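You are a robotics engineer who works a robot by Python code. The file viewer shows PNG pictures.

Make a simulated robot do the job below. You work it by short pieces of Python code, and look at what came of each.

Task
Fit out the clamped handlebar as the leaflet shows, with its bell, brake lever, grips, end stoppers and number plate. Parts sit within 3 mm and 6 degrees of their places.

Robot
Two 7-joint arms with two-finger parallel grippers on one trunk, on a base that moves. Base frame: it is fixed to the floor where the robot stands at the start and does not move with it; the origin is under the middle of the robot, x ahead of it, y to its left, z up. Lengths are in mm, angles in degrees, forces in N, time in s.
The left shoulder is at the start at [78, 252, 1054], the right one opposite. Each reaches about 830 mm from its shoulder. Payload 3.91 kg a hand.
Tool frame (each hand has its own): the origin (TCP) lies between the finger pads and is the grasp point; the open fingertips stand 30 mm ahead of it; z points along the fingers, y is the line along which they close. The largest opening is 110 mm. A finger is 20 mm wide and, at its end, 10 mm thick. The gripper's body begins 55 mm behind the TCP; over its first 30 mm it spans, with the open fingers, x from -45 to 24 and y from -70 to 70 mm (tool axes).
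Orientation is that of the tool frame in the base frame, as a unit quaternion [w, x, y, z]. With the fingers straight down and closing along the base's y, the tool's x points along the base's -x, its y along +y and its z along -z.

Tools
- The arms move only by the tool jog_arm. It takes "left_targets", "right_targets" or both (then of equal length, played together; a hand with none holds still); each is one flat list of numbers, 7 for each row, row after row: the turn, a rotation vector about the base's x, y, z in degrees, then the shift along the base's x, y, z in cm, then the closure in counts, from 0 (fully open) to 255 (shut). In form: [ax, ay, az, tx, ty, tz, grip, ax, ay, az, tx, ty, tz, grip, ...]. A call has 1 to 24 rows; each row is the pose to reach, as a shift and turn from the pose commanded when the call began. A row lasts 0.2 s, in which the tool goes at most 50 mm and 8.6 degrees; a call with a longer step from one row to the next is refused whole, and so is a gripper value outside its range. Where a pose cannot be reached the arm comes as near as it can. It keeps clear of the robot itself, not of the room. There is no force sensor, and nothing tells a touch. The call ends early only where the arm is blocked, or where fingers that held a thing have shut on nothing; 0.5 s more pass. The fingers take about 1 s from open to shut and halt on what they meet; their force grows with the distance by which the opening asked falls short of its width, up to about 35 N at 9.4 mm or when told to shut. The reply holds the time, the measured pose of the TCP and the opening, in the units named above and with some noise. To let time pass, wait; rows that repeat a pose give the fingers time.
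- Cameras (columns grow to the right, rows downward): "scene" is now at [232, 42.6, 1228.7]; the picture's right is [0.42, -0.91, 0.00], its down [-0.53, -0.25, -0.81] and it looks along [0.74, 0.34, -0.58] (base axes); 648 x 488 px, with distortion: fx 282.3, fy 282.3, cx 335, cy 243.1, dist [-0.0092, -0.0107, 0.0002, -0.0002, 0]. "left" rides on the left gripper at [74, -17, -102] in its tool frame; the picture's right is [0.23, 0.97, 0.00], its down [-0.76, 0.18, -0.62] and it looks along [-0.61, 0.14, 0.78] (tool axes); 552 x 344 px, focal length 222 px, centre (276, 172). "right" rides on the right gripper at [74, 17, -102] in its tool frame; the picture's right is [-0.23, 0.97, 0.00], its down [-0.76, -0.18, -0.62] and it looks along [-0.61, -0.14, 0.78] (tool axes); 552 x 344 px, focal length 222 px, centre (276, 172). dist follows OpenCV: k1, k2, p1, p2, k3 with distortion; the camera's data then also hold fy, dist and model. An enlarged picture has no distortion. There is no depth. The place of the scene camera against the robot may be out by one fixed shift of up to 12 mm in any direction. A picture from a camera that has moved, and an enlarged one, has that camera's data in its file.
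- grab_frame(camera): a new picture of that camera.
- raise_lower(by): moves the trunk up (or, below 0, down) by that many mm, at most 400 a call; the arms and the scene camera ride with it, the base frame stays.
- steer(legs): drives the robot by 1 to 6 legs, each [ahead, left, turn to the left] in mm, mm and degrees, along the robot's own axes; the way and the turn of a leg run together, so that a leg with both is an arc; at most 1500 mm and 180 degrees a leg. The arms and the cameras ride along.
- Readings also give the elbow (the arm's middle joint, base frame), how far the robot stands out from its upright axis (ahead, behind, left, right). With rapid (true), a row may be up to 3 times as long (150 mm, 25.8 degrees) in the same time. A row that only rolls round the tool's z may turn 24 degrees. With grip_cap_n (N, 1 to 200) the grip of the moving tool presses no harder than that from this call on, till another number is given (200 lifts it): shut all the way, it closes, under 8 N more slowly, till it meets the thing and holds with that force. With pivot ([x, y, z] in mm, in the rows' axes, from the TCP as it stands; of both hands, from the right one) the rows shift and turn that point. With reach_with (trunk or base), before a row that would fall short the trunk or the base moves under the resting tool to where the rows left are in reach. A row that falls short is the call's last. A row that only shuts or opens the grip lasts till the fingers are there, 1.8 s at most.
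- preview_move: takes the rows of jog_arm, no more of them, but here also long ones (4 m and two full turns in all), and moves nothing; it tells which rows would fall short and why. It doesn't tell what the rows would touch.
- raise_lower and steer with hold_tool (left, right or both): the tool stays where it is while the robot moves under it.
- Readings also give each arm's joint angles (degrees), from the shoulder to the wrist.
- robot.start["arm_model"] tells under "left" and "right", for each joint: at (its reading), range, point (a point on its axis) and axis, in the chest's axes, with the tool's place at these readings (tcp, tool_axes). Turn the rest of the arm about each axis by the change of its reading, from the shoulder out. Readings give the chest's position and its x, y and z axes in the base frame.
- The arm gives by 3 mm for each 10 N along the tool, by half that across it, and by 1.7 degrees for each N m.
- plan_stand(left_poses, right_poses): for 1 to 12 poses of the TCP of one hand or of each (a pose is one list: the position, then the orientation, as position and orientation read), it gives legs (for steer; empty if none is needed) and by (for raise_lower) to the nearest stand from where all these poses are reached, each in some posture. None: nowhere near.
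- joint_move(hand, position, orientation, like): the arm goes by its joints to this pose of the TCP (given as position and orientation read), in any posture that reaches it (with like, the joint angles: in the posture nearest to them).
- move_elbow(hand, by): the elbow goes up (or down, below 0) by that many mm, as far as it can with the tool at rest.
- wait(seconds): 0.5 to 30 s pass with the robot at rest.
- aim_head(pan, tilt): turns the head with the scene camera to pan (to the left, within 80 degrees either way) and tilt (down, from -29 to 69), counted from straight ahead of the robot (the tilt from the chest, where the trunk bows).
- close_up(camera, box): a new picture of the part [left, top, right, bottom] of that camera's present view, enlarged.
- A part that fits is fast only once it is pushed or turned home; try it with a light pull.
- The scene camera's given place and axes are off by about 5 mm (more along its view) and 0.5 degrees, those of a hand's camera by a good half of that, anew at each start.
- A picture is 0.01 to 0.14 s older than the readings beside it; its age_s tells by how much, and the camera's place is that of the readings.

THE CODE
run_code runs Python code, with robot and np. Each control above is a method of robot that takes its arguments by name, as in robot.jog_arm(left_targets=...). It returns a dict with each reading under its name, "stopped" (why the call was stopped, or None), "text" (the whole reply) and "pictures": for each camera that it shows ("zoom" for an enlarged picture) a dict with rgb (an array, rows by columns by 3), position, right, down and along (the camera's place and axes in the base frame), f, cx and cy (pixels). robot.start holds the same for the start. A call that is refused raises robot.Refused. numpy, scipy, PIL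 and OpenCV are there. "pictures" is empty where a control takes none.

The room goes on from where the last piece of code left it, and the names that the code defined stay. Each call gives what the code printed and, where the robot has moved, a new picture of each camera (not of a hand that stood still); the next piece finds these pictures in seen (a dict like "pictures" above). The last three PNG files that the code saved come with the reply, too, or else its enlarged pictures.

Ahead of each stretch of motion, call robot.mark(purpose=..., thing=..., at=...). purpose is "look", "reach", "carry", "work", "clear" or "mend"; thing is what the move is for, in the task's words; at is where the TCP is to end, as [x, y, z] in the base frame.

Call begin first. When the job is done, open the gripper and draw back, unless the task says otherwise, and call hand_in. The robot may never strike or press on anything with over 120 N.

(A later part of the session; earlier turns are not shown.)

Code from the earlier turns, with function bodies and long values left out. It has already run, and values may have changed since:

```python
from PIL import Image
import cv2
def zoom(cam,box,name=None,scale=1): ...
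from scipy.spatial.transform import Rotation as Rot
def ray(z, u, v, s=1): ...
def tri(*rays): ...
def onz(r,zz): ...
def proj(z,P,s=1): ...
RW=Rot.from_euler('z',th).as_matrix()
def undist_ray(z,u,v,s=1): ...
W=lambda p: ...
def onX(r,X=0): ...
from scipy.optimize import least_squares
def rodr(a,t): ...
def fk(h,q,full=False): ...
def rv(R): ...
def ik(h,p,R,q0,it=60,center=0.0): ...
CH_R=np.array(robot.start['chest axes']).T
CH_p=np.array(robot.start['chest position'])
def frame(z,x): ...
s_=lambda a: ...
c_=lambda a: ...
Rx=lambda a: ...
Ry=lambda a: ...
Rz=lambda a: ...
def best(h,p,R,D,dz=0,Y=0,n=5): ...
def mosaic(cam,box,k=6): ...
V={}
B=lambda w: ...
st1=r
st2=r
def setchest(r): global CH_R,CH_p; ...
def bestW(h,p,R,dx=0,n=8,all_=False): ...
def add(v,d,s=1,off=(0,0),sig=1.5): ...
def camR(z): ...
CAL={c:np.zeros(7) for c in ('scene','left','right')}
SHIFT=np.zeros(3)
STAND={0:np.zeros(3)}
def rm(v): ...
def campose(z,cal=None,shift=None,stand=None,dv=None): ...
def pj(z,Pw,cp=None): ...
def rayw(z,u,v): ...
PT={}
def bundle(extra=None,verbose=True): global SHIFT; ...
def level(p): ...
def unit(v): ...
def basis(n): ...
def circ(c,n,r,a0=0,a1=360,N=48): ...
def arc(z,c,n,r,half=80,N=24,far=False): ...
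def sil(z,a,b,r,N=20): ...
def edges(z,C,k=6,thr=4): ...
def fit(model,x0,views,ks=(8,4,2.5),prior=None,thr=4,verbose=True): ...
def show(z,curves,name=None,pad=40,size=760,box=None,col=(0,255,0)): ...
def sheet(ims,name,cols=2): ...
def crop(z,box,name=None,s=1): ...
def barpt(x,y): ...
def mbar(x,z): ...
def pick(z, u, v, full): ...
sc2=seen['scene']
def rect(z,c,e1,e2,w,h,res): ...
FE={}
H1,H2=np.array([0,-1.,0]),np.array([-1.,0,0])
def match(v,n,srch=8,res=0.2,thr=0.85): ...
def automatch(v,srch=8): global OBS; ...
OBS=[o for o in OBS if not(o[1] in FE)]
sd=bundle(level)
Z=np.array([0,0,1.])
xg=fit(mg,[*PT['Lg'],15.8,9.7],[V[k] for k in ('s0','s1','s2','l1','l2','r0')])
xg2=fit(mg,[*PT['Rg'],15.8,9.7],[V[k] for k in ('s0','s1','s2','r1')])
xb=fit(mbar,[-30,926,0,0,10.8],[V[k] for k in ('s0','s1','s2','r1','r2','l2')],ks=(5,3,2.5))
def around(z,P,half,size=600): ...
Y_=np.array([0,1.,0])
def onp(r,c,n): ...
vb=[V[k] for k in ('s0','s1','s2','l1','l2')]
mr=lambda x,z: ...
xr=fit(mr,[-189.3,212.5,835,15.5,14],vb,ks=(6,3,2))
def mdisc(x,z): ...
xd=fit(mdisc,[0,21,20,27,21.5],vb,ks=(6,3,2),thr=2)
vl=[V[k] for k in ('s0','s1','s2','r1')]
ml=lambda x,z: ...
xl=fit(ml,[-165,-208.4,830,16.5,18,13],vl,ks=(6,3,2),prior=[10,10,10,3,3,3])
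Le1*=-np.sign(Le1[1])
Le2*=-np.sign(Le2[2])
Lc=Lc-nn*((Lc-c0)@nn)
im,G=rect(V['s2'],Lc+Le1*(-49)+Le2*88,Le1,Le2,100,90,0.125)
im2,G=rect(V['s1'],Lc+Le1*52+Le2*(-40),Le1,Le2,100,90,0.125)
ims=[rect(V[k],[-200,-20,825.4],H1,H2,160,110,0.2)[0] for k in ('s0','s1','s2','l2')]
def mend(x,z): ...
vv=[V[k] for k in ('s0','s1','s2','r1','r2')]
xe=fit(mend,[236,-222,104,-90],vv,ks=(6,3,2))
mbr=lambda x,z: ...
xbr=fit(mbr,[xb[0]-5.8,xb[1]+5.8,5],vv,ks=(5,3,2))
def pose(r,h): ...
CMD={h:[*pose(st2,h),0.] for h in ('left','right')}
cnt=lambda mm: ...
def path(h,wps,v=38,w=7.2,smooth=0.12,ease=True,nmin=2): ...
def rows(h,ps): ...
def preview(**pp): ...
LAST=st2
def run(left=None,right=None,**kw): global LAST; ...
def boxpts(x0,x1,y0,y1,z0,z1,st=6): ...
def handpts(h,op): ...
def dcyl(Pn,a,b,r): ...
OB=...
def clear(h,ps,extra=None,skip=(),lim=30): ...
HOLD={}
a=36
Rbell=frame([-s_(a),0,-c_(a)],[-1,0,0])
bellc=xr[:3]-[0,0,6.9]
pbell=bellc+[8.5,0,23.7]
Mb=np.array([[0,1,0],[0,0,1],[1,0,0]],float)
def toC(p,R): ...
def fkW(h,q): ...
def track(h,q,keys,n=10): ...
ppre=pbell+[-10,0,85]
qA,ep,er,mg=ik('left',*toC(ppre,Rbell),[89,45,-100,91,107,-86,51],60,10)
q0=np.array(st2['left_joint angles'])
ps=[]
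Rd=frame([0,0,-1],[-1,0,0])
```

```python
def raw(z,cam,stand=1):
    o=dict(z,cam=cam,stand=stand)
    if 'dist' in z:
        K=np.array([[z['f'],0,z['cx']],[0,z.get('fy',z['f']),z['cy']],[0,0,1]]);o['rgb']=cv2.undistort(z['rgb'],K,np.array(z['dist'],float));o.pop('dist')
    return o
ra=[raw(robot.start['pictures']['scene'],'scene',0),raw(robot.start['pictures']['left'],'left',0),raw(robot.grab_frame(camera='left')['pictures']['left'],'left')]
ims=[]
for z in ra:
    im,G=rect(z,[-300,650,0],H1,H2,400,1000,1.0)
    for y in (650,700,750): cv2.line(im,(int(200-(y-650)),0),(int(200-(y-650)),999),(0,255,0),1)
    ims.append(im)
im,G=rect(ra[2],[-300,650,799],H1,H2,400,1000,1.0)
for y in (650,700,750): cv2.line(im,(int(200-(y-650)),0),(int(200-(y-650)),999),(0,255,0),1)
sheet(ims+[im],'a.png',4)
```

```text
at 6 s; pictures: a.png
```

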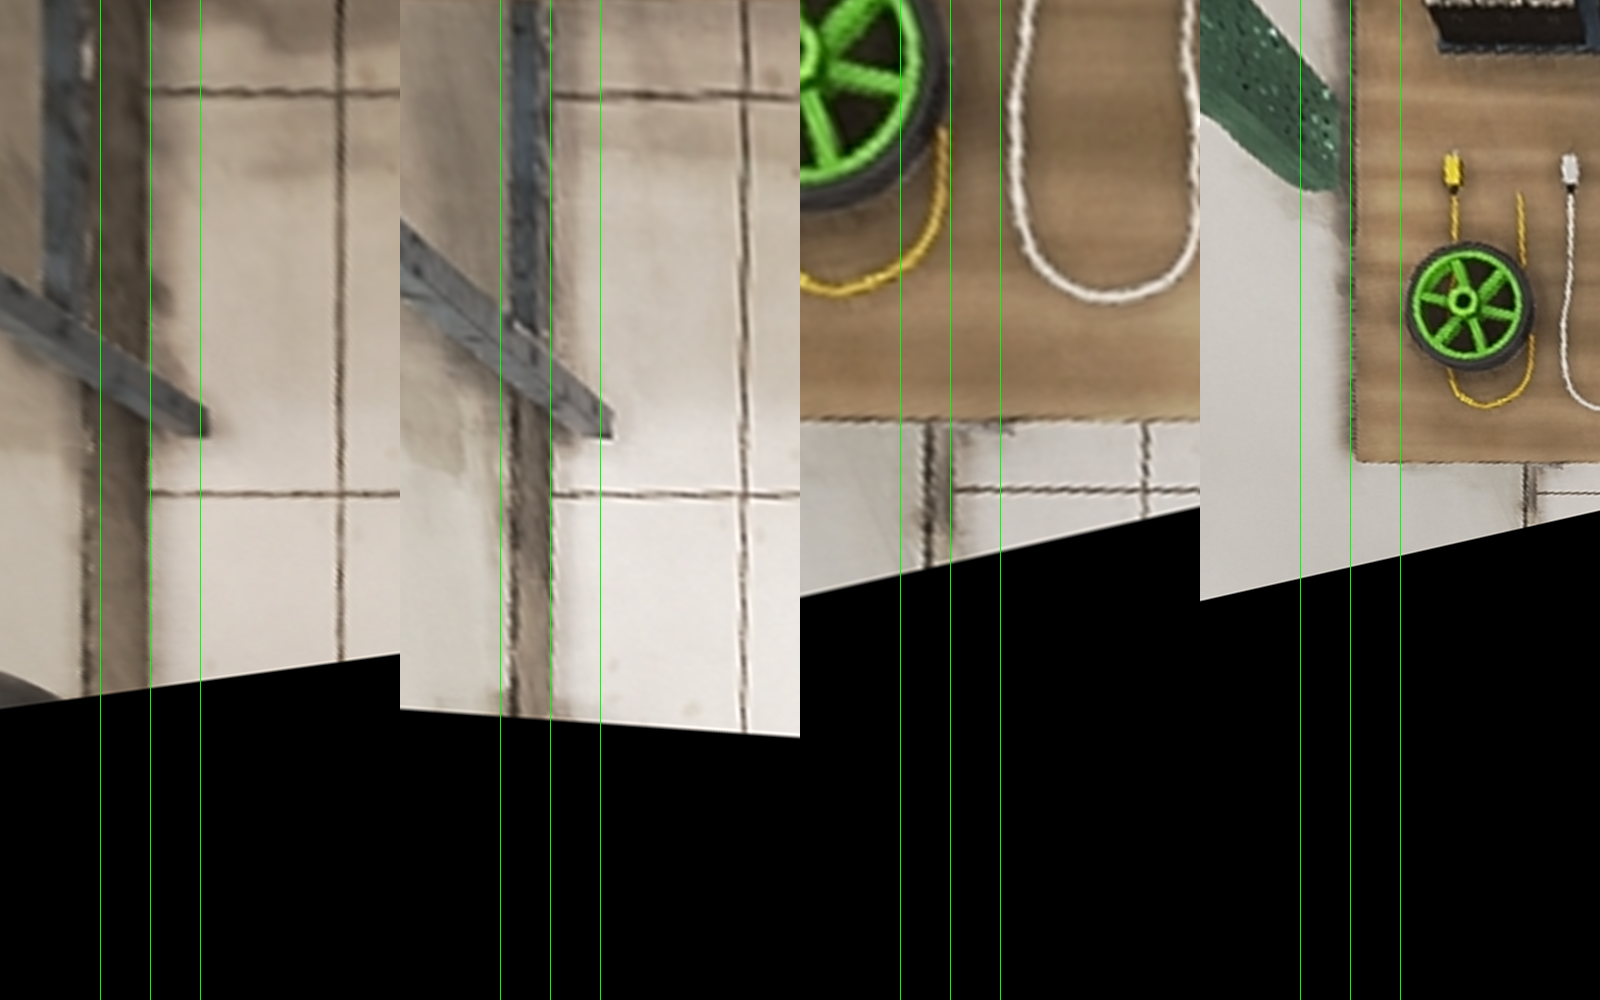

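```python
def quatB(R):
    q=Rot.from_matrix(RW@R).as_quat();return [float(q[3]),float(q[0]),float(q[1]),float(q[2])]
def mark(purpose,thing,p): robot.mark(purpose=purpose,thing=thing,at=[round(float(a),1) for a in B(p)])
def jmove(h,p,R,like):
    global LAST
    r=robot.joint_move(hand=h,position=B(p).tolist(),orientation=quatB(R),like=[float(a) for a in like]);LAST=r;setchest(r)
    CMD[h]=[np.array(p,float),R,CMD[h][2]];pp,RR=pose(r,h);print(r['text']);print('err',pp-p,np.degrees(rv(RR@R.T)));return r
mark('reach','bell',pbell)
r=jmove('left',ppre,Rbell,qA)
```

```text
t: 11.5
left_position: [611.5, 439.2, 936.2]
left_orientation: [-0.307, -0.142, 0.94, -0.046]
left_opening: 109.9
left_joint angles: [99.8, 42.0, -104.2, 100.4, 112.8, -92.2, 56.5]
left_elbow: [487.0, 649.9, 1186.3]
right_position: [795.5, 245.6, 1268.0]
right_orientation: [0.001, -0.147, 0.989, 0.001]
right_opening: 109.8
right_joint angles: [122.5, 8.7, -71.0, 73.0, -79.7, 114.7, -110.7]
right_elbow: [747.2, -27.7, 1322.3]
trunk travel left (down, up): [-476.0, 38.0]
robot x, y, heading: [330.9, 131.9, 16.9]
stands out: [532.0, 280.0, 526.0, 350.0]
chest position: [346.5, 136.6, 1226.6]
chest axes: [[0.9195, 0.2781, -0.2777], [-0.2895, 0.9572, 0.0001], [0.2659, 0.0804, 0.9607]]
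head pan, tilt: [0.0, 52.0]
err [-0.16 -0.65 -0.65] [0.04 0.17 0.07]
at 11 s; pictures: scene, left
```

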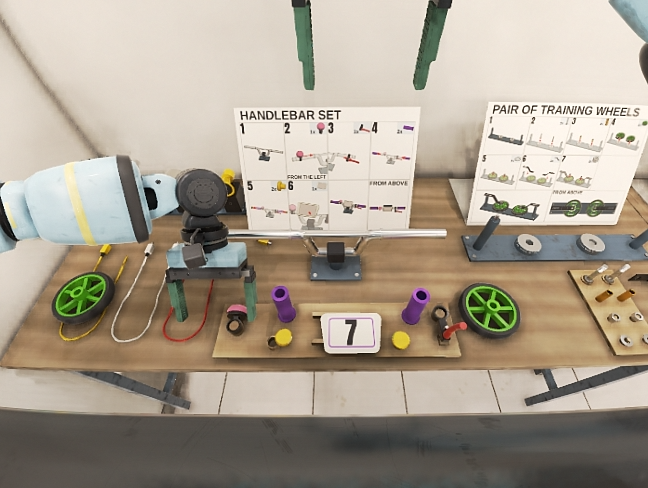

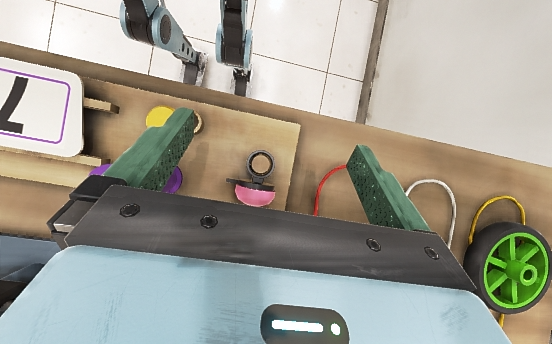

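```python
def snap(name,cam,box,k=6):
    z=mosaic(cam,box,k);z['stand']=1;z['tool']={h:pose(LAST,h) for h in ('left','right')};z['op']={h:LAST[h+'_opening'] for h in ('left','right')};V[name]=z;return z
snap('s3','scene',[155,102,475,365]);snap('l3','left',[0,55,420,225])
def fing(z,h):
    p,R=z['tool'][h];o=z['op'][h]/2;out=[]
    for sy in (1,-1):
        out.append(np.vstack([np.linspace([10,sy*o,-20],[10,sy*o,30],26),np.linspace([10,sy*o,30],[-10,sy*o,30],11),np.linspace([-10,sy*o,30],[-10,sy*o,-20],26)])@R.T+p)
    return out
z=V['l3'];show(z,fing(z,'left')+mr(xr,z)+mdisc(xd,z),'a.png',size=1600)
z=V['s3'];show(z,fing(z,'left')+mr(xr,z)+mdisc(xd,z),'b.png',size=1300,pad=80)
g=robot.grab_frame(camera='left');print(g.keys())
```

```text
dict_keys(['stopped', 'text', 'taken', 'pictures'])
at 11 s; pictures: a.png, b.png
```

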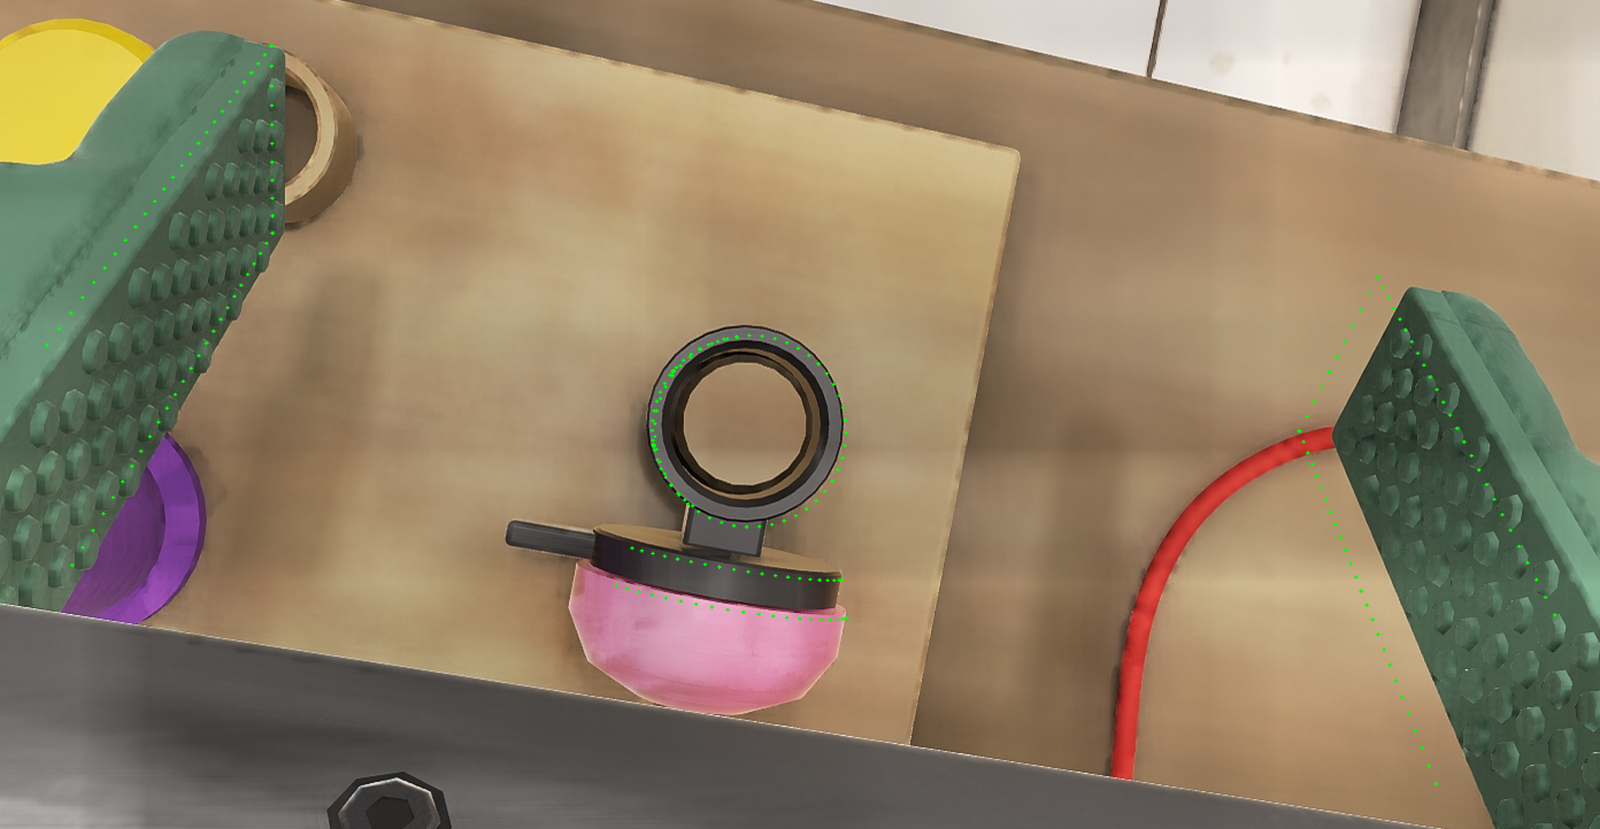

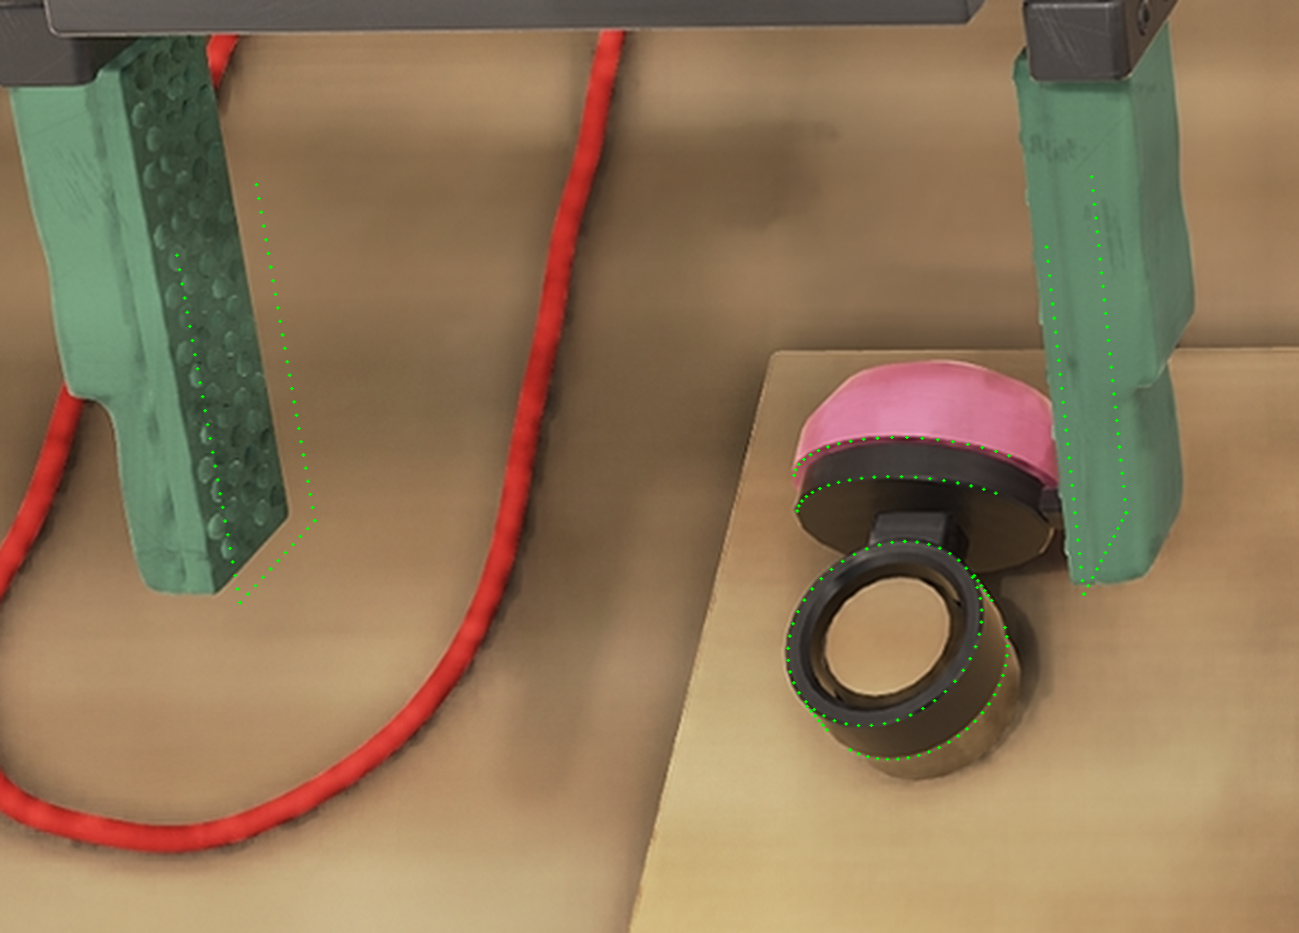

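```python
for k,st in (('0',robot.start),('1',st1),('2',st2)):
    for c in 'slr':
        V[c+k]['tool']={h:pose(st,h) for h in ('left','right')};V[c+k]['op']={h:st[h+'_opening'] for h in ('left','right')}
for k in ('l0','l1','l2','l3','r0','r1','r2'):
    z=V[k];p,R=z['tool'][z['cam']];print(k,R.T@(W(z['position'])-p),np.degrees(Rot.from_matrix(R.T@RW.T@camR(z)).as_rotvec()))
snap('s3b','scene',[285,20,455,100]);snap('r3','right',[150,20,445,190])
def tipcrop(z,h,sy,size=500):
    p,R=z['tool'][h];return around(z,p+R@[0,sy*z['op'][h]/2,28],16,size)
TC=[tipcrop(V[v],h,sy,400) for v,h in (('l3','left'),('s3','left'),('r3','right'),('s3b','right'),('s1','right')) for sy in (1,-1)]+[tipcrop(V['s0'],'right',1,400)]
def lab(c,h):
    im=c['rgb'].copy();p,R=c['tool'][h]
    for sx in (1,-1):
        for sy in (1,-1):
            u=pj(c,p+R@[sx*10,sy*c['op'][h]/2,30])[0];cv2.circle(im,tuple(int(a) for a in u),2,(255,0,0) if sx>0 else (0,0,255),-1)
    return im
sheet([lab(c,'left' if i<4 else 'right') for i,c in enumerate(TC)],'a.png',4)
```

```text
l0 [  72.3  -15.6 -102.1] [-32.55 -25.72  73.76]
l1 [  74.42  -17.13 -103.2 ] [-32.55 -25.74  73.68]
l2 [  72.11  -17.17 -103.5 ] [-32.48 -25.74  73.79]
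l3 [  73.87  -15.73 -105.19] [-32.39 -25.94  73.76]
r0 [  74.4   17.3 -103.9] [-27.39 -34.57  98.7 ]
r1 [  74.59   17.66 -101.8 ] [-27.42 -34.51  98.8 ]
r2 [  74.05   17.81 -104.09] [-27.32 -34.6   98.83]
at 11 s; pictures: a.png
```

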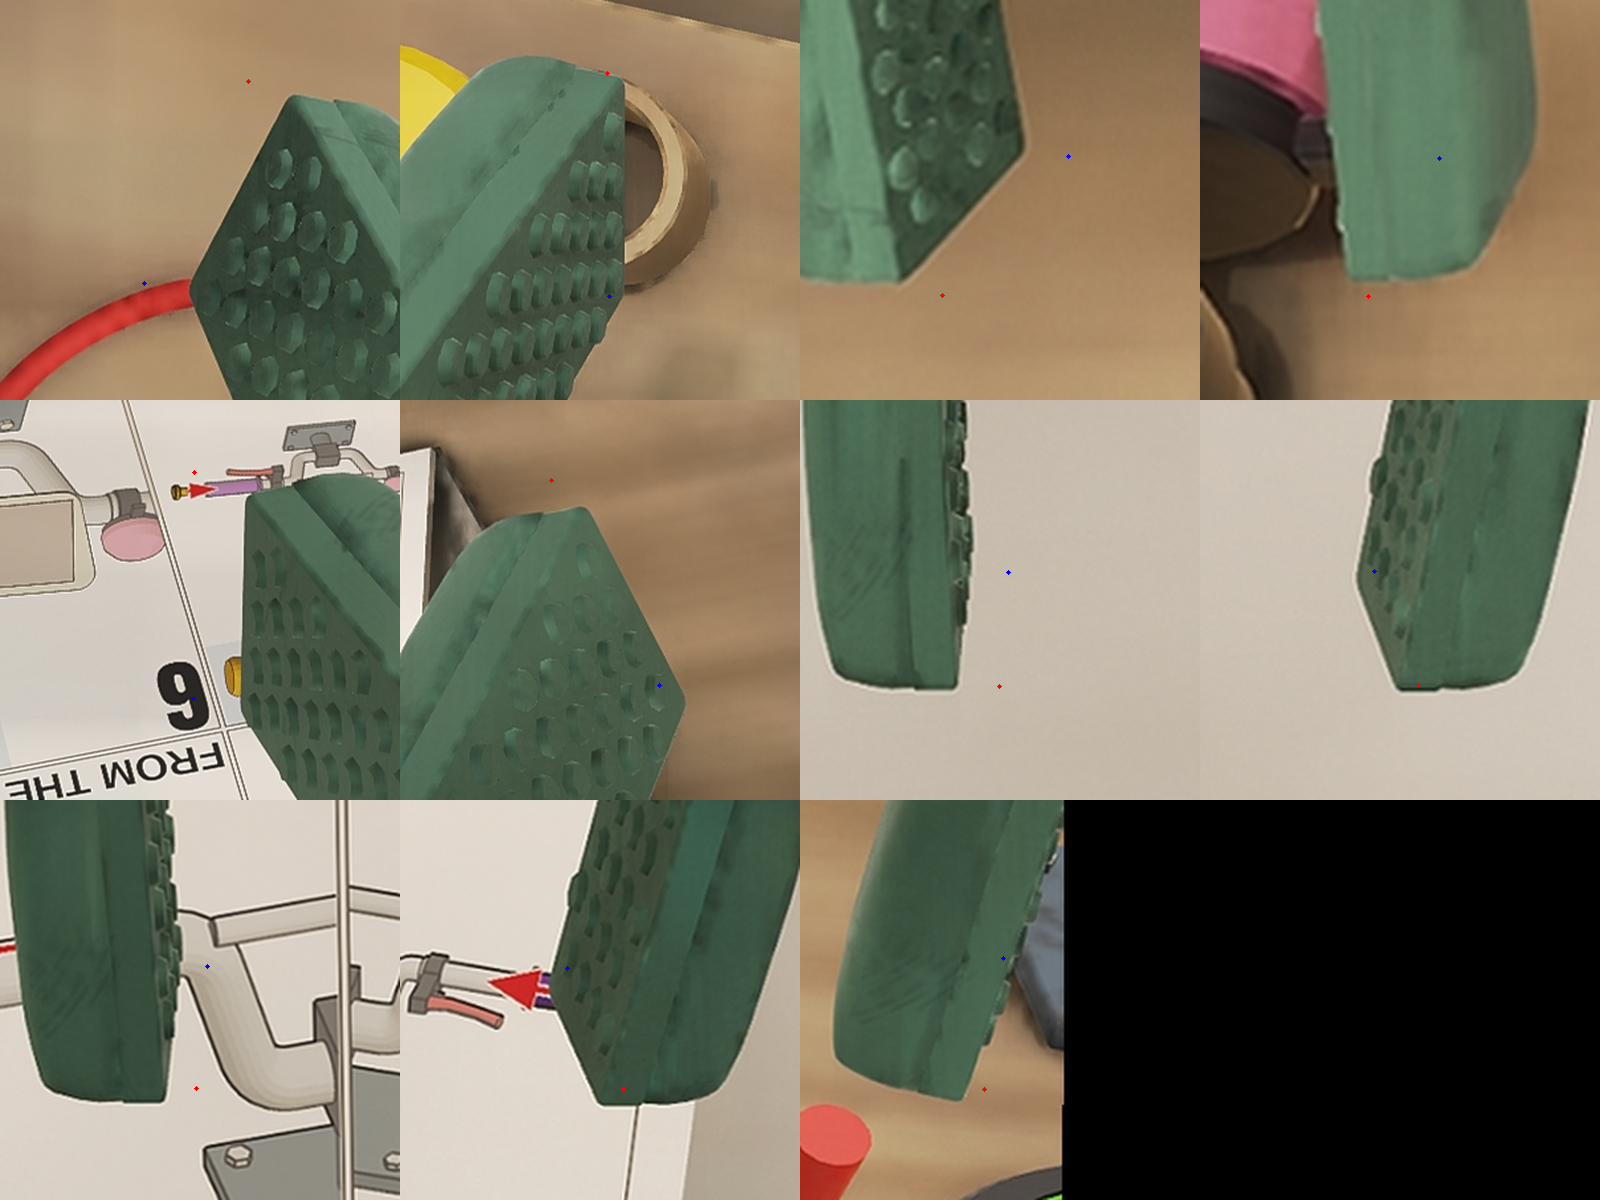

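```python
MOUNT={'left':(np.array([74,-17,-102.]),rm(np.radians([-32.5,-25.78,73.75]))),'right':(np.array([74,17,-102.]),rm(np.radians([-27.38,-34.56,98.78])))}
def retie(z):
    if z['cam']=='scene':return z
    p,R=z['tool'][z['cam']];m=MOUNT[z['cam']];z.setdefault('given',z['position']);z['position']=B(p+R@m[0]);z['_R']=RW@R@m[1];z.pop('dv',None);return z
for k in ('L0','R0'): V[k]['tool']=V['l0']['tool']
for z in V.values(): retie(z)
_snap=snap
def snap(name,cam,box,k=6): return retie(_snap(name,cam,box,k))
def tooltrue(z,dv=None):
    p,R=z['tool'][z['cam']];d=z.get('dv',np.zeros(6)) if dv is None else dv
    c=W(z['position']);dR=RW.T@rm(np.radians(d[3:]))@RW
    return c+RW.T@d[:3]+dR@(p-c),dR@R
def back(c,z,u,v): return ((u-c['cx'])/c['f']*z['f']+z['cx'],(v-c['cy'])/c['f']*z['f']+z['cy'])
FOBS=[]
def addf(i,v,hv,sy,d):
    for sx,(u,w) in d.items(): FOBS.append((v,hv,sx,sy,*back(TC[i],V[v],u%400,w%400)))
addf(0,'l3','l3',1,{1:(292,95),-1:(190,292)});addf(1,'l3','l3',-1,{1:(624,79),-1:(623,295)})
addf(2,'s3','l3',1,{1:(902,283),-1:(1026,152)});addf(3,'s3','l3',-1,{1:(1351,280)})
addf(4,'r3','r3',1,{1:(247,493),-1:(242,710)});addf(5,'r3','r3',-1,{1:(585,506),-1:(686,702)})
addf(6,'s3b','r3',1,{1:(957,689)});addf(7,'s3b','r3',-1,{1:(1398,691),-1:(1357,579)})
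addf(8,'s1','r1',1,{1:(165,1102)});addf(9,'s1','r1',-1,{1:(598,1105),-1:(550,992)});addf(10,'s0','R0',1,{1:(963,1102)})
def addcirc(v,n,model,x,k=(9,4,2)):
    global OBS
    z=V[v];cp=campose(z)
    d=fit(lambda e,zz:[C+cp[1][:,:2]@e for C in model(x,zz)],[0,0],[z],ks=k,verbose=False)
    uv=pj(z,np.array(x[:3])+cp[1][:,:2]@d)[0];OBS=[o for o in OBS if not(o[0]==v and o[1]==n)];OBS.append((v,n,*uv,0.8));return d
mpeg=lambda x,z:[circ(x[:3],Z,9.3)]
for v in ('s0','s1','s2','s3','l1','l2','l3'): print(v,addcirc(v,'bp',mpeg,PT['bp']))
for v in ('s0','s1','s2','s3','l1','l2'): addcirc(v,'Lg',mg,xg)
for v in ('s0','s1','s2','s3','r1'): addcirc(v,'Rg',mg,xg2)
for n,pt in dict(pTL=(-173,22,825.4),pTR=(-173,-66,825.4),pBL=(-229,22,825.4),pBR=(-229,-66,825.4),p7=(-180,-15,825.4)).items():
    PT[n]=np.array(pt,float);FE[n]=dict(e1=H1,e2=H2,r=7,ref='s1',uv=pj(V['s1'],PT[n])[0])
print({v:automatch(v,6) for v in ['s0','s1','s2','s3','l1','l2','l3','r1','r2','r3']})
FG=np.array([9.7,0.7,30.]);SAME=[('s3','s3b',.02),('s2','s3',.3),('r2','r3',.3)]
def bundle(extra=None,verbose=True):
    global SHIFT,FG
    names=sorted({o[1] for o in OBS});views=sorted({o[0] for o in OBS}|{o[0] for o in FOBS})
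    names=[n for n in names if sum(o[1]==n for o in OBS)>1]
    for n in names:
        if n not in PT: PT[n]=tri(*[rayw(V[o[0]],o[2],o[3]) for o in OBS if o[1]==n])[0]
    ni={n:i for i,n in enumerate(names)};vi={v:i for i,v in enumerate(views)}
    ob={v:np.array([(ni[o[1]],o[2],o[3],o[4]) for o in OBS if o[0]==v and o[1] in ni]).reshape(-1,4) for v in views}
    x0=np.r_[CAL['scene'],CAL['left'],CAL['right'],SHIFT,STAND[0],FG-[9.7,.7,30],np.ravel([V[v].get('dv',np.zeros(6)) for v in views]),np.ravel([PT[n] for n in names])]
    nv=len(views)
    sg=np.r_[[3,3,5,.4,.4,.4,.2],[2,2,3,.25,.25,.25,.2]*2,[6,6,6],[2,2,.1],[.5,.5,.4],np.ravel([[1,1,1,.06,.06,.06] if V[v]['cam']=='scene' else [.6,.6,.6,.08,.08,.08] for v in views])]
    def un(x): return dict(scene=x[:7],left=x[7:14],right=x[14:21]),x[21:24],{0:x[24:27]},x[27:30]+[9.7,.7,30],x[30:30+6*nv].reshape(-1,6),x[30+6*nv:].reshape(-1,3)
    def res(x,parts=False):
        cal,sh,st,fg,dv,pts=un(x);out=[];cp={v:campose(V[v],cal,sh,st,dv[i]) for v,i in vi.items()}
        for v in views:
            o=ob[v];out.append(((pj(V[v],pts[o[:,0].astype(int)],cp[v])-o[:,1:3])/o[:,3:4]).ravel())
        fo=[];tt={}
        for v,hv,sx,sy,u,w in FOBS:
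            if hv not in tt: tt[hv]=tooltrue(V[hv],dv[vi[hv]])
            p,R=tt[hv];fo+=list((pj(V[v],p+R@[sx*fg[0],sy*(54.95+fg[1]),fg[2]],cp[v])[0]-[u,w])/1.2)
        out.append(np.array(fo))
        if parts: return out
        out=[np.sign(o)*np.sqrt(8*(np.sqrt(1+o*o/4)-1)) for o in out]
        out.append(x[:len(sg)]/sg)
        for a,b,s in SAME: out.append(np.r_[cp[a][0]-cp[b][0],rv(cp[a][1]@cp[b][1].T@Rx(1))*1000-[1000*np.radians(1),0,0]]/s)
        if extra: out.append(np.array(extra({n:pts[i] for n,i in ni.items()})))
        return np.concatenate(out)
    s=least_squares(res,x0,x_scale='jac',max_nfev=20,diff_step=None)
    cal,sh,st,FG,dv,pts=un(s.x);CAL.update(cal);SHIFT=sh;STAND.update(st)
    for i,v in enumerate(views):V[v]['dv']=dv[i]
    for n in names:PT[n]=pts[ni[n]]
    sd=np.sqrt(np.diag(np.linalg.inv(s.jac.T@s.jac)))
    if verbose:
        print('rms',{v:round(float(np.sqrt(np.mean(o**2))),2) for v,o in zip(views+['fing'],res(s.x,True)) if len(o)})
        print(CAL,SHIFT,STAND,FG)
        for v in views: print(v,V[v]['dv'])
    return {n:sd[30+6*nv:].reshape(-1,3)[ni[n]] for n in names}
sd=bundle(level)
for n in ('bp','Lg','Rg','bFL','bFR','tFL'):print(n,PT[n],sd[n])
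vb=[V[k] for k in ('s0','s1','s2','l1','l2')]
xr[:3]=PT['bp']+[0,0,2.2];xr=fit(mr,xr,vb,ks=(5,3,2));xd=fit(mdisc,xd,vb+[V['l3']],ks=(4,2))
xb[0]=PT['bFL'][0]+29.5;xb[1]=PT['bFL'][2]+113.9
xb=fit(mbar,xb,[V[k] for k in ('s0','s1','s2','r1','r2','l2')],ks=(5,3,2.5))
z=V['l3'];show(z,mr(xr,z)+mdisc(xd,z),'a.png',size=700);
```

```text
s0 [-0.06 -0.08]
s1 [-0.21 -0.09]
s2 [-0.27 -0.02]
s3 [-0.28 -0.26]
l1 [0.22 0.06]
l2 [-0.03 -0.27]
l3 [-0.23 -1.22]
Traceback (most recent call last):
  File "code27", line 29, in <module>
    for v in ('s0','s1','s2','s3','l1','l2'): addcirc(v,'Lg',mg,xg)
                                              ~~~~~~~^^^^^^^^^^^^^^
  File "code27", line 25, in addcirc
    d=fit(lambda e,zz:[C+cp[1][:,:2]@e for C in model(x,zz)],[0,0],[z],ks=k,verbose=False)
  File "code16", line 30, in fit
    E=[[edges(z,C,k,thr) for C in model(x,z)] for z in views]
                                  ~~~~~^^^^^
  File "code27", line 25, in <lambda>
    d=fit(lambda e,zz:[C+cp[1][:,:2]@e for C in model(x,zz)],[0,0],[z],ks=k,verbose=False)
                                                ~~~~~^^^^^^
TypeError: 'numpy.float64' object is not callable
at 11 s; pictures: none, as the robot has not moved
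```

```python
mgrip=lambda x,z:[circ(x[:3],Z,x[3]),circ(x[:3],Z,x[4])]
for v in ('s0','s1','s2','s3','l1','l2'): addcirc(v,'Lg',mgrip,xg)
for v in ('s0','s1','s2','s3','r1'): addcirc(v,'Rg',mgrip,xg2)
for n,pt in dict(pTL=(-173,22,825.4),pTR=(-173,-66,825.4),pBL=(-229,22,825.4),pBR=(-229,-66,825.4),p7=(-180,-15,825.4)).items():
    PT[n]=np.array(pt,float);FE[n]=dict(e1=H1,e2=H2,r=7,ref='s1',uv=pj(V['s1'],PT[n])[0])
print({v:automatch(v,6) for v in ['s0','s1','s2','s3','l1','l2','l3','r1','r2','r3']})
FG=np.array([9.7,0.7,30.]);SAME=[('s3','s3b',.05),('s2','s3',.5),('r2','r3',.5)]
def bundle(extra=None,verbose=True):
    global SHIFT,FG
    names=sorted({o[1] for o in OBS});views=sorted({o[0] for o in OBS}|{o[0] for o in FOBS})
    names=[n for n in names if sum(o[1]==n for o in OBS)>1]
    for n in names:
        if n not in PT: PT[n]=tri(*[rayw(V[o[0]],o[2],o[3]) for o in OBS if o[1]==n])[0]
    ni={n:i for i,n in enumerate(names)};vi={v:i for i,v in enumerate(views)}
    ob={v:np.array([(ni[o[1]],o[2],o[3],o[4]) for o in OBS if o[0]==v and o[1] in ni]).reshape(-1,4) for v in views}
    x0=np.r_[CAL['scene'],CAL['left'],CAL['right'],SHIFT,STAND[0],FG-[9.7,.7,30],np.ravel([V[v].get('dv',np.zeros(6)) for v in views]),np.ravel([PT[n] for n in names])]
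    nv=len(views)
    sg=np.r_[[3,3,5,.4,.4,.4,.2],[2,2,3,.25,.25,.25,.2]*2,[6,6,6],[2,2,.1],[.5,.5,.4],np.ravel([[1,1,1,.06,.06,.06] if V[v]['cam']=='scene' else [.6,.6,.6,.08,.08,.08] for v in views])]
    def un(x): return dict(scene=x[:7],left=x[7:14],right=x[14:21]),x[21:24],{0:x[24:27]},x[27:30]+[9.7,.7,30],x[30:30+6*nv].reshape(-1,6),x[30+6*nv:].reshape(-1,3)
    def res(x,parts=False):
        cal,sh,st,fg,dv,pts=un(x);out=[];cp={v:campose(V[v],cal,sh,st,dv[i]) for v,i in vi.items()}
        for v in views:
            o=ob[v];out.append(((pj(V[v],pts[o[:,0].astype(int)],cp[v])-o[:,1:3])/o[:,3:4]).ravel())
        fo=[];tt={}
        for v,hv,sx,sy,u,w in FOBS:
            if hv not in tt: tt[hv]=tooltrue(V[hv],dv[vi[hv]])
            p,R=tt[hv];fo+=list((pj(V[v],p+R@[sx*fg[0],sy*(54.95+fg[1]),fg[2]],cp[v])[0]-[u,w])/1.2)
        out.append(np.array(fo))
        if parts: return out
        out=[np.sign(o)*np.sqrt(8*(np.sqrt(1+o*o/4)-1)) for o in out]
        out.append(x[:len(sg)]/sg)
        for a,b,s in SAME:
            E=cp[a][1]@cp[b][1].T;out.append(np.r_[cp[a][0]-cp[b][0],1000*E[[2,0,1],[1,2,0]]]/s)
        if extra: out.append(np.array(extra({n:pts[i] for n,i in ni.items()})))
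        return np.concatenate(out)
    s=least_squares(res,x0,x_scale='jac',max_nfev=20)
    cal,sh,st,FG,dv,pts=un(s.x);CAL.update(cal);SHIFT=sh;STAND.update(st)
    for i,v in enumerate(views):V[v]['dv']=dv[i]
    for n in names:PT[n]=pts[ni[n]]
    sd=np.sqrt(np.diag(np.linalg.inv(s.jac.T@s.jac)))
    if verbose:
        print('rms',{v:round(float(np.sqrt(np.mean(o**2))),2) for v,o in zip(views+['fing'],res(s.x,True)) if len(o)})
        print(CAL,SHIFT,STAND,FG)
        for v in views: print(v,V[v]['dv'])
    return {n:sd[30+6*nv:].reshape(-1,3)[ni[n]] for n in names}
sd=bundle(level)
for n in ('bp','Lg','Rg','bFL','bFR','tFL'):print(n,PT[n],sd[n])
vb=[V[k] for k in ('s0','s1','s2','l1','l2')]
xr[:3]=PT['bp']+[0,0,2.2];xr=fit(mr,xr,vb,ks=(5,3,2));xd=fit(mdisc,xd,vb+[V['l3']],ks=(4,2))
xb[0]=PT['bFL'][0]+29.5;xb[1]=PT['bFL'][2]+113.9
xb=fit(mbar,xb,[V[k] for k in ('s0','s1','s2','r1','r2','l2')],ks=(5,3,2.5))
z=V['l3'];show(z,mr(xr,z)+mdisc(xd,z),'a.png',size=700);
```

```text
{'s0': 24, 's1': 28, 's2': 29, 's3': 29, 'l1': 4, 'l2': 6, 'l3': 3, 'r1': 10, 'r2': 4, 'r3': 16}
rms {'L0': 0.71, 'R0': 0.36, 'S0': 0.5, 'l1': 0.57, 'l2': 0.4, 'l3': 2.51, 'r1': 0.35, 'r2': 0.5, 'r3': 0.23, 's0': 0.22, 's1': 0.26, 's2': 0.23, 's3': 0.2, 'fing': 0.59}
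{'scene': array([-3.19, -1.56,  0.84, -0.6 , -0.01,  0.22, -0.03]), 'left': array([-0.55,  0.18, -2.57,  0.46, -0.06,  0.07,  0.1 ]), 'right': array([-2.9 ,  0.74,  0.27, -0.31, -0.2 , -0.1 , -0.17])} [-0.68  4.22 -1.74] {0: array([0.57, 0.23, 0.02])} [ 9.62  0.81 29.93]
L0 [ 0.22 -0.08  0.23 -0.   -0.06  0.02]
R0 [-0.18 -0.23 -0.08  0.03  0.01 -0.01]
S0 [-0.66 -0.35  0.29 -0.01  0.01  0.03]
l1 [-0.53 -0.12  0.04 -0.02  0.02 -0.05]
l2 [ 0.15  0.1  -0.11  0.04  0.05 -0.08]
l3 [0.61 0.07 0.49 0.02 0.03 0.14]
r1 [ 0.77  0.19 -0.96  0.03 -0.06  0.02]
r2 [-1.16 -0.59  0.36 -0.02 -0.02 -0.01]
r3 [ 0.15  0.56  0.03 -0.02  0.07 -0.  ]
s0 [ 0.11  0.33  0.09 -0.01 -0.01 -0.02]
s1 [ 0.19  0.09  0.32  0.01 -0.01 -0.01]
s2 [ 0.03  0.02 -0.49  0.01 -0.01 -0.  ]
s3 [ 0.12  0.08 -0.13 -0.    0.01 -0.01]
s3b [ 0.13  0.08 -0.13 -0.    0.01 -0.01]
bp [-189.16  210.15  834.47] [0.55 0.37 0.71]
Lg [-155.46  110.84  906.15] [0.5  0.33 0.62]
Rg [-162.45 -152.82  906.2 ] [0.56 0.46 0.62]
bFL [-59.18  53.96 811.11] [0.64 0.41 0.85]
bFR [-59.27 -44.05 811.14] [0.66 0.46 0.86]
tFL [-243.89  249.7   806.97] [0.61 0.47 0.81]
fit [-189.46  209.96  836.72   14.78   13.38] n,med [(74, 0.43), (78, 0.68), (81, 0.46), (76, 0.36), (78, 0.5)]
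fit [-0.48 19.34 19.29 25.31 20.93] n,med [(40, 0.24), (29, 0.28), (39, 0.27), (34, 0.29), (40, 0.25), (15, 0.63)]
fit [-30.28 925.18   0.21   0.03  10.96] n,med [(80, 0.26), (80, 0.47), (72, 0.28), (78, 0.51), (64, 0.25), (42, 0.76)]
at 11 s; pictures: a.png
```

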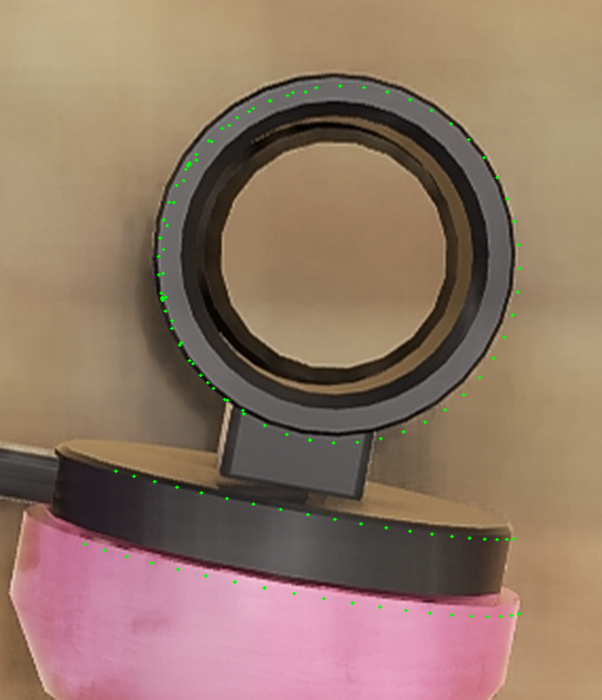

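```python
for o in OBS:
    if o[0] in('l3',): print(o[:2],pj(V[o[0]],PT[o[1]])[0]-o[2:4],PT[o[1]])
sheet([rect(V[k],[-190,110,zz],H1,H2,320,130,0.2)[0] for k,zz in (('l3',827.2),('s1',827.2))],'a.png',1)
cs=[around(V['l3'],PT[n],8,320) for n in ('tFL','sTL','sBL','sBR')]
for c,n in zip(cs,('tFL','sTL','sBL','sBR')): cv2.circle(c['rgb'],tuple(int(a) for a in pj(c,PT[n])[0]),2,(0,255,0),-1)
sheet([c['rgb'] for c in cs],'b.png',4)
```

```text
('l3', 'bp') [-0.63 -5.58] [-189.16  210.15  834.47]
('l3', 'pTL') [0.07 0.83] [-173.65   19.85  828.45]
('l3', 'pBL') [ 0.25 -0.07] [-229.32   19.79  828.57]
('l3', 'p7') [-0.07  0.14] [-180.56  -17.01  828.49]
at 11 s; pictures: a.png, b.png
```

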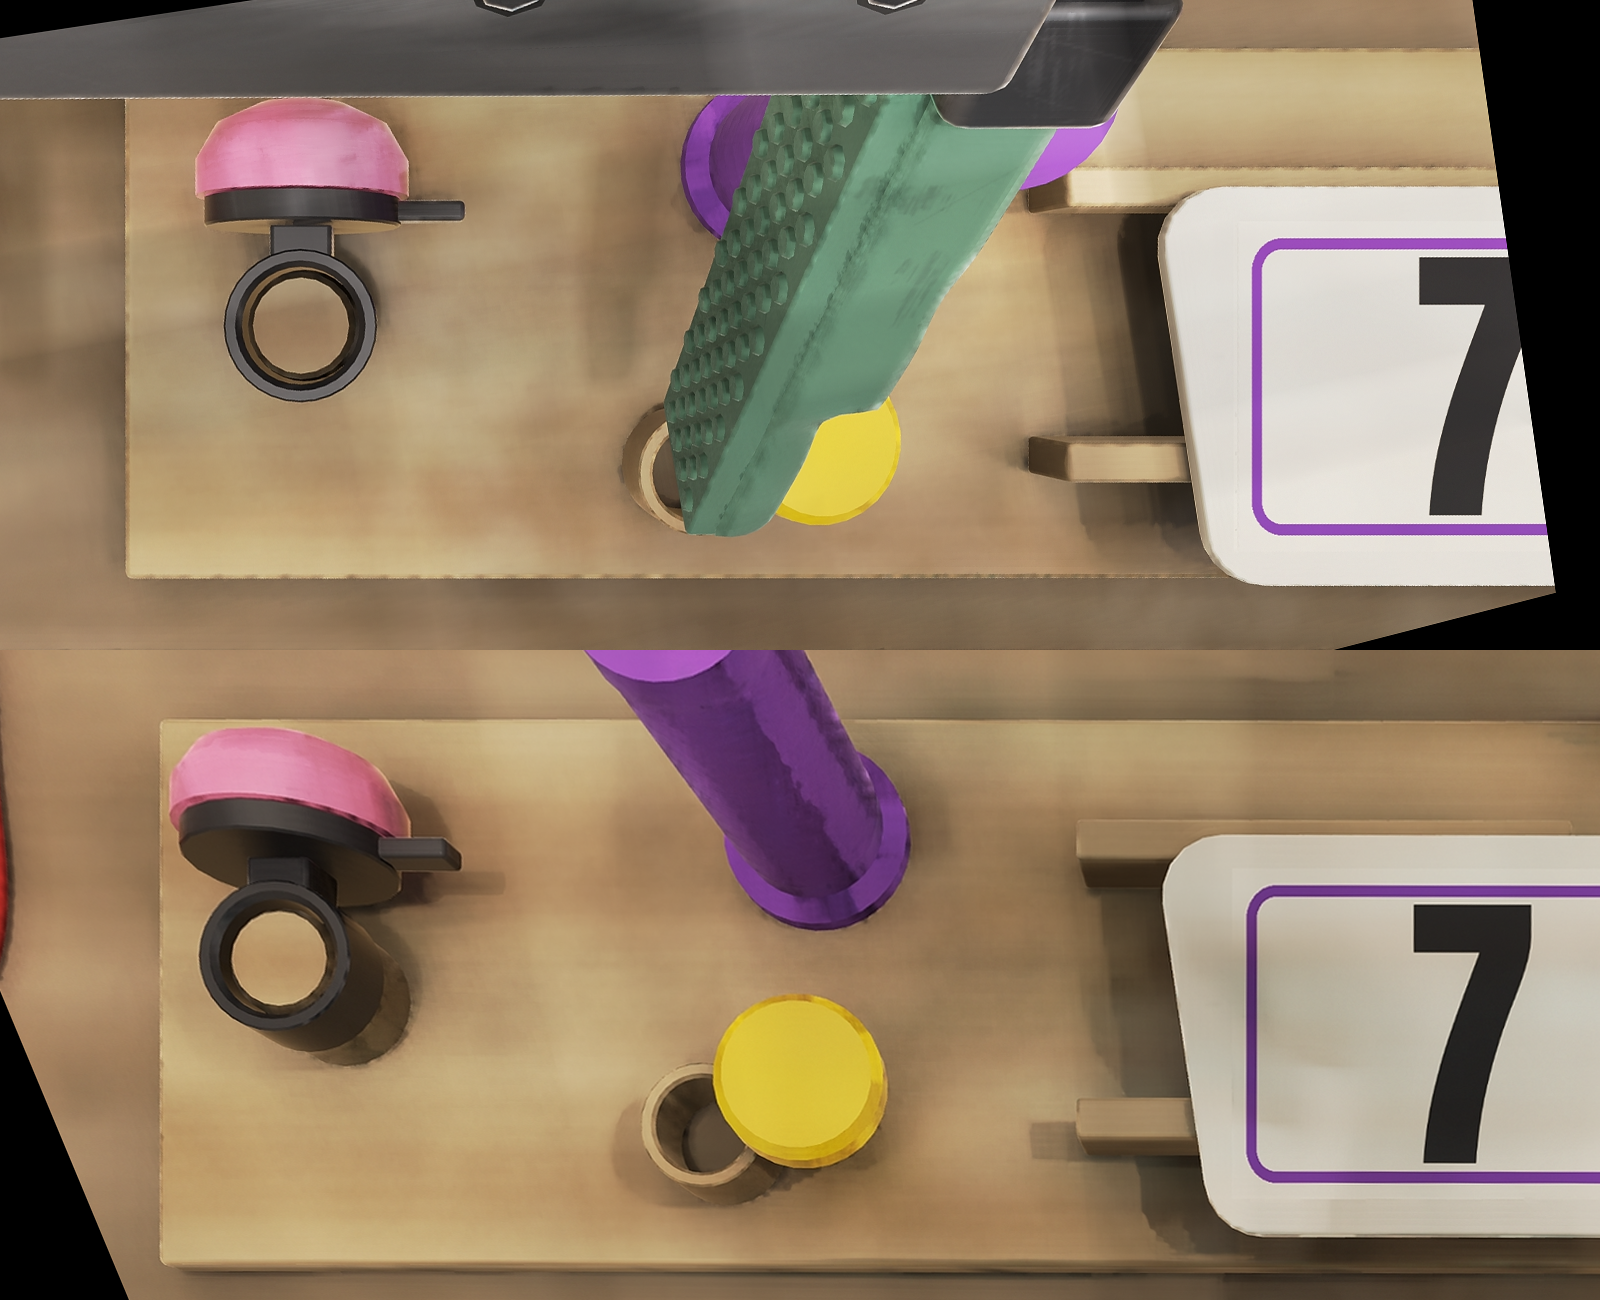

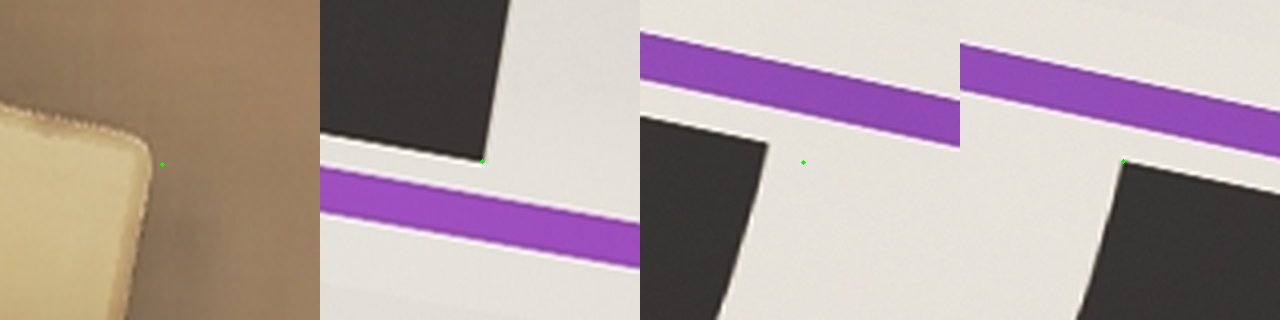

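```python
def setobs(v,n,uv,sig=0.8):
    global OBS
    OBS=[o for o in OBS if not(o[0]==v and o[1]==n)];OBS.append((v,n,uv[0],uv[1],sig))
G=rect(V['l3'],[-190,110,827.2],H1,H2,320,130,0.2)[1]
setobs('l3','bp',pj(V['l3'],G[325,301])[0]);setobs('l3','tFL',pj(V['l3'],G[576,127])[0],2)
sd=bundle(level)
for n in ('bp','Lg','Rg','bFL','bFR','tFL'):print(n,PT[n],sd[n])
def refit():
    global xr,xb,xe,xg,xg2,xl,xbr
    xr[:3]=PT['bp']+[0,0,2.2];xr=fit(mr,xr,vb,ks=(4,3,2))
    xb[0]=PT['bFL'][0]+29;xb[1]=PT['bFL'][2]+114
    xb=fit(mbar,xb,[V[k] for k in ('s0','s1','s2','r1','r2','l2')],ks=(4,3,2.5))
    yc=(PT['bFL'][1]+PT['bFR'][1])/2
    xe=fit(mend,yc+np.array([228,-228,97,-97]),vv,ks=(4,3,2))
    xg=fit(mgrip,[*PT['Lg'],16,9.7],[V[k] for k in ('s0','s1','s2','l1','l2')],ks=(4,2))
    xg2=fit(mgrip,[*PT['Rg'],16,9.7],[V[k] for k in ('s0','s1','s2','r1')],ks=(4,2))
    xl=fit(ml,[*(xg2[:3]+[-2.8,-56.7,-71.4]),15.9,17,12.5],vl,ks=(5,3,2),prior=[10,10,10,3,.01,3])
    xbr=fit(mbr,[xb[0]-5.8,xb[1]+5.8,5],vv,ks=(4,3,2))
    OB.update(bar=(barpt(xb,xe[0]),barpt(xb,xe[1]),11.1))
refit()
OB.update(Lgrip=([*xg[:2],805],xg[:3],16),Rgrip=([*xg2[:2],805],xg2[:3],16),Lstop=([*PT['Ls'][:2],805],PT['Ls'],17),Rstop=([*PT['Rs'][:2],805],PT['Rs'],17),rod=(xl[:3]+[-47,0,0],xl[:3]+[-60,0,83],8),table=([0,0,700],[0,0,807],2000))
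z=V['l3'];show(z,mr(xr,z)+mdisc(xd,z),'a.png',size=600);
```

```text
rms {'L0': 0.71, 'R0': 0.35, 'S0': 0.49, 'l1': 0.53, 'l2': 0.3, 'l3': 0.39, 'r1': 0.34, 'r2': 0.49, 'r3': 0.21, 's0': 0.13, 's1': 0.24, 's2': 0.19, 's3': 0.15, 'fing': 0.5}
{'scene': array([-3.28, -1.69,  0.75, -0.64,  0.02,  0.24, -0.05]), 'left': array([-0.61,  0.18, -3.06,  0.43, -0.03,  0.12,  0.05]), 'right': array([-2.81,  0.95, -0.1 , -0.24, -0.24, -0.1 , -0.18])} [-0.97  4.41 -1.32] {0: array([0.43, 0.18, 0.03])} [ 9.64  0.97 29.97]
L0 [ 0.22 -0.18  0.08 -0.02 -0.04  0.01]
R0 [-0.23 -0.38  0.04  0.04 -0.   -0.  ]
S0 [-0.6  -0.35  0.32 -0.    0.01  0.03]
l1 [-0.52 -0.49 -0.25 -0.03  0.04 -0.01]
l2 [ 0.11 -0.14 -0.3   0.02  0.07 -0.05]
l3 [ 0.35  0.72  0.61  0.02 -0.01  0.02]
r1 [ 0.79  0.22 -0.88  0.03 -0.05  0.  ]
r2 [-1.02 -0.51  0.49 -0.02 -0.02 -0.01]
r3 [ 0.31  0.67  0.22 -0.02  0.07 -0.01]
s0 [ 0.03  0.34  0.12 -0.01 -0.01 -0.02]
s1 [ 0.12  0.    0.15  0.01 -0.01 -0.  ]
s2 [ 0.05  0.03 -0.49  0.01 -0.01  0.  ]
s3 [ 0.15  0.13 -0.06 -0.    0.02 -0.01]
s3b [ 0.15  0.13 -0.07 -0.    0.02 -0.01]
bp [-189.9   210.03  835.11] [0.54 0.37 0.69]
Lg [-155.96  110.93  906.44] [0.49 0.33 0.61]
Rg [-163.   -152.8   906.44] [0.55 0.46 0.62]
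bFL [-59.63  54.01 811.17] [0.63 0.4  0.84]
bFR [-59.74 -44.04 811.16] [0.65 0.46 0.85]
tFL [-244.38  249.75  807.38] [0.59 0.45 0.78]
fit [-190.    210.03  837.13   14.76   13.45] n,med [(72, 0.28), (77, 0.65), (81, 0.3), (77, 0.42), (78, 0.44)]
fit [-30.55 925.18   0.36  -0.03  10.97] n,med [(80, 0.26), (80, 0.49), (72, 0.26), (78, 0.52), (64, 0.25), (42, 0.51)]
fit [ 231.51 -221.74  101.35  -91.53] n,med [(55, 0.29), (51, 0.32), (54, 0.49), (52, 0.12), (56, 0.51)]
fit [-155.96  110.92  906.43   15.97    9.71] n,med [(96, 0.02), (96, 0.05), (96, 0.23), (95, 0.24), (95, 0.28)]
fit [-163.03 -152.78  906.51   15.97    9.69] n,med [(96, 0.24), (95, 0.23), (96, 0.01), (83, 0.24)]
fit [-165.79 -209.61  835.27   15.82   17.     12.46] n,med [(72, 0.26), (93, 0.41), (89, 0.36), (72, 0.56)]
fit [-36.57 931.18   4.95] n,med [(34, 0.34), (39, 0.49), (26, 1.01), (40, 0.41), (38, 0.26)]
at 11 s; pictures: a.png
```

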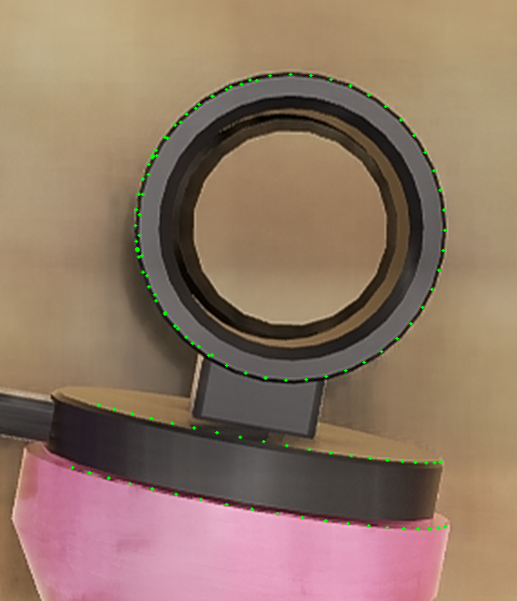

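```python
print(tooltrue(V['l3'])[0]-CMD['left'][0])
bellc=xr[:3]-[0,0,6.8];pbell=bellc+[8.5,0,23.9]
ps=path('left',[(pbell+[-2,0,25],Rbell,cnt(52)),(pbell,Rbell,cnt(44))],v=24)
clear('left',ps)
mark('reach','bell',pbell)
r=run(left=ps)
z=snap('l4','left',[195,105,350,215],4);show(z,fing(z,'left')+mr(xr,z)+mdisc(xd,z),'a.png',size=900)
z=snap('s4','scene',[185,265,293,346]);show(z,fing(z,'left')+mr(xr,z)+mdisc(xd,z),'b.png',size=900,pad=80);
```

```text
[ 0.43 -0.03 -0.04]
rows 6 near: {('fing', 'Lgrip'): (29.4, 0), ('body', 'Lgrip'): (13.1, 5), ('fing', 'table'): (17.1, 5), ('wrist', 'bar'): (20.1, 5)}
left t 13.0 at [-180.84  210.38  852.8 ] err [ 0.66  0.36 -1.43] [0.04 0.17 0.07] open 43.6 q [91.9, 36.7, -107.3, 89.8, 107.7, -86.4, 50.1] elbow [-241.  428. 1146.]
at 13 s; pictures: scene, left, a.png, b.png
```

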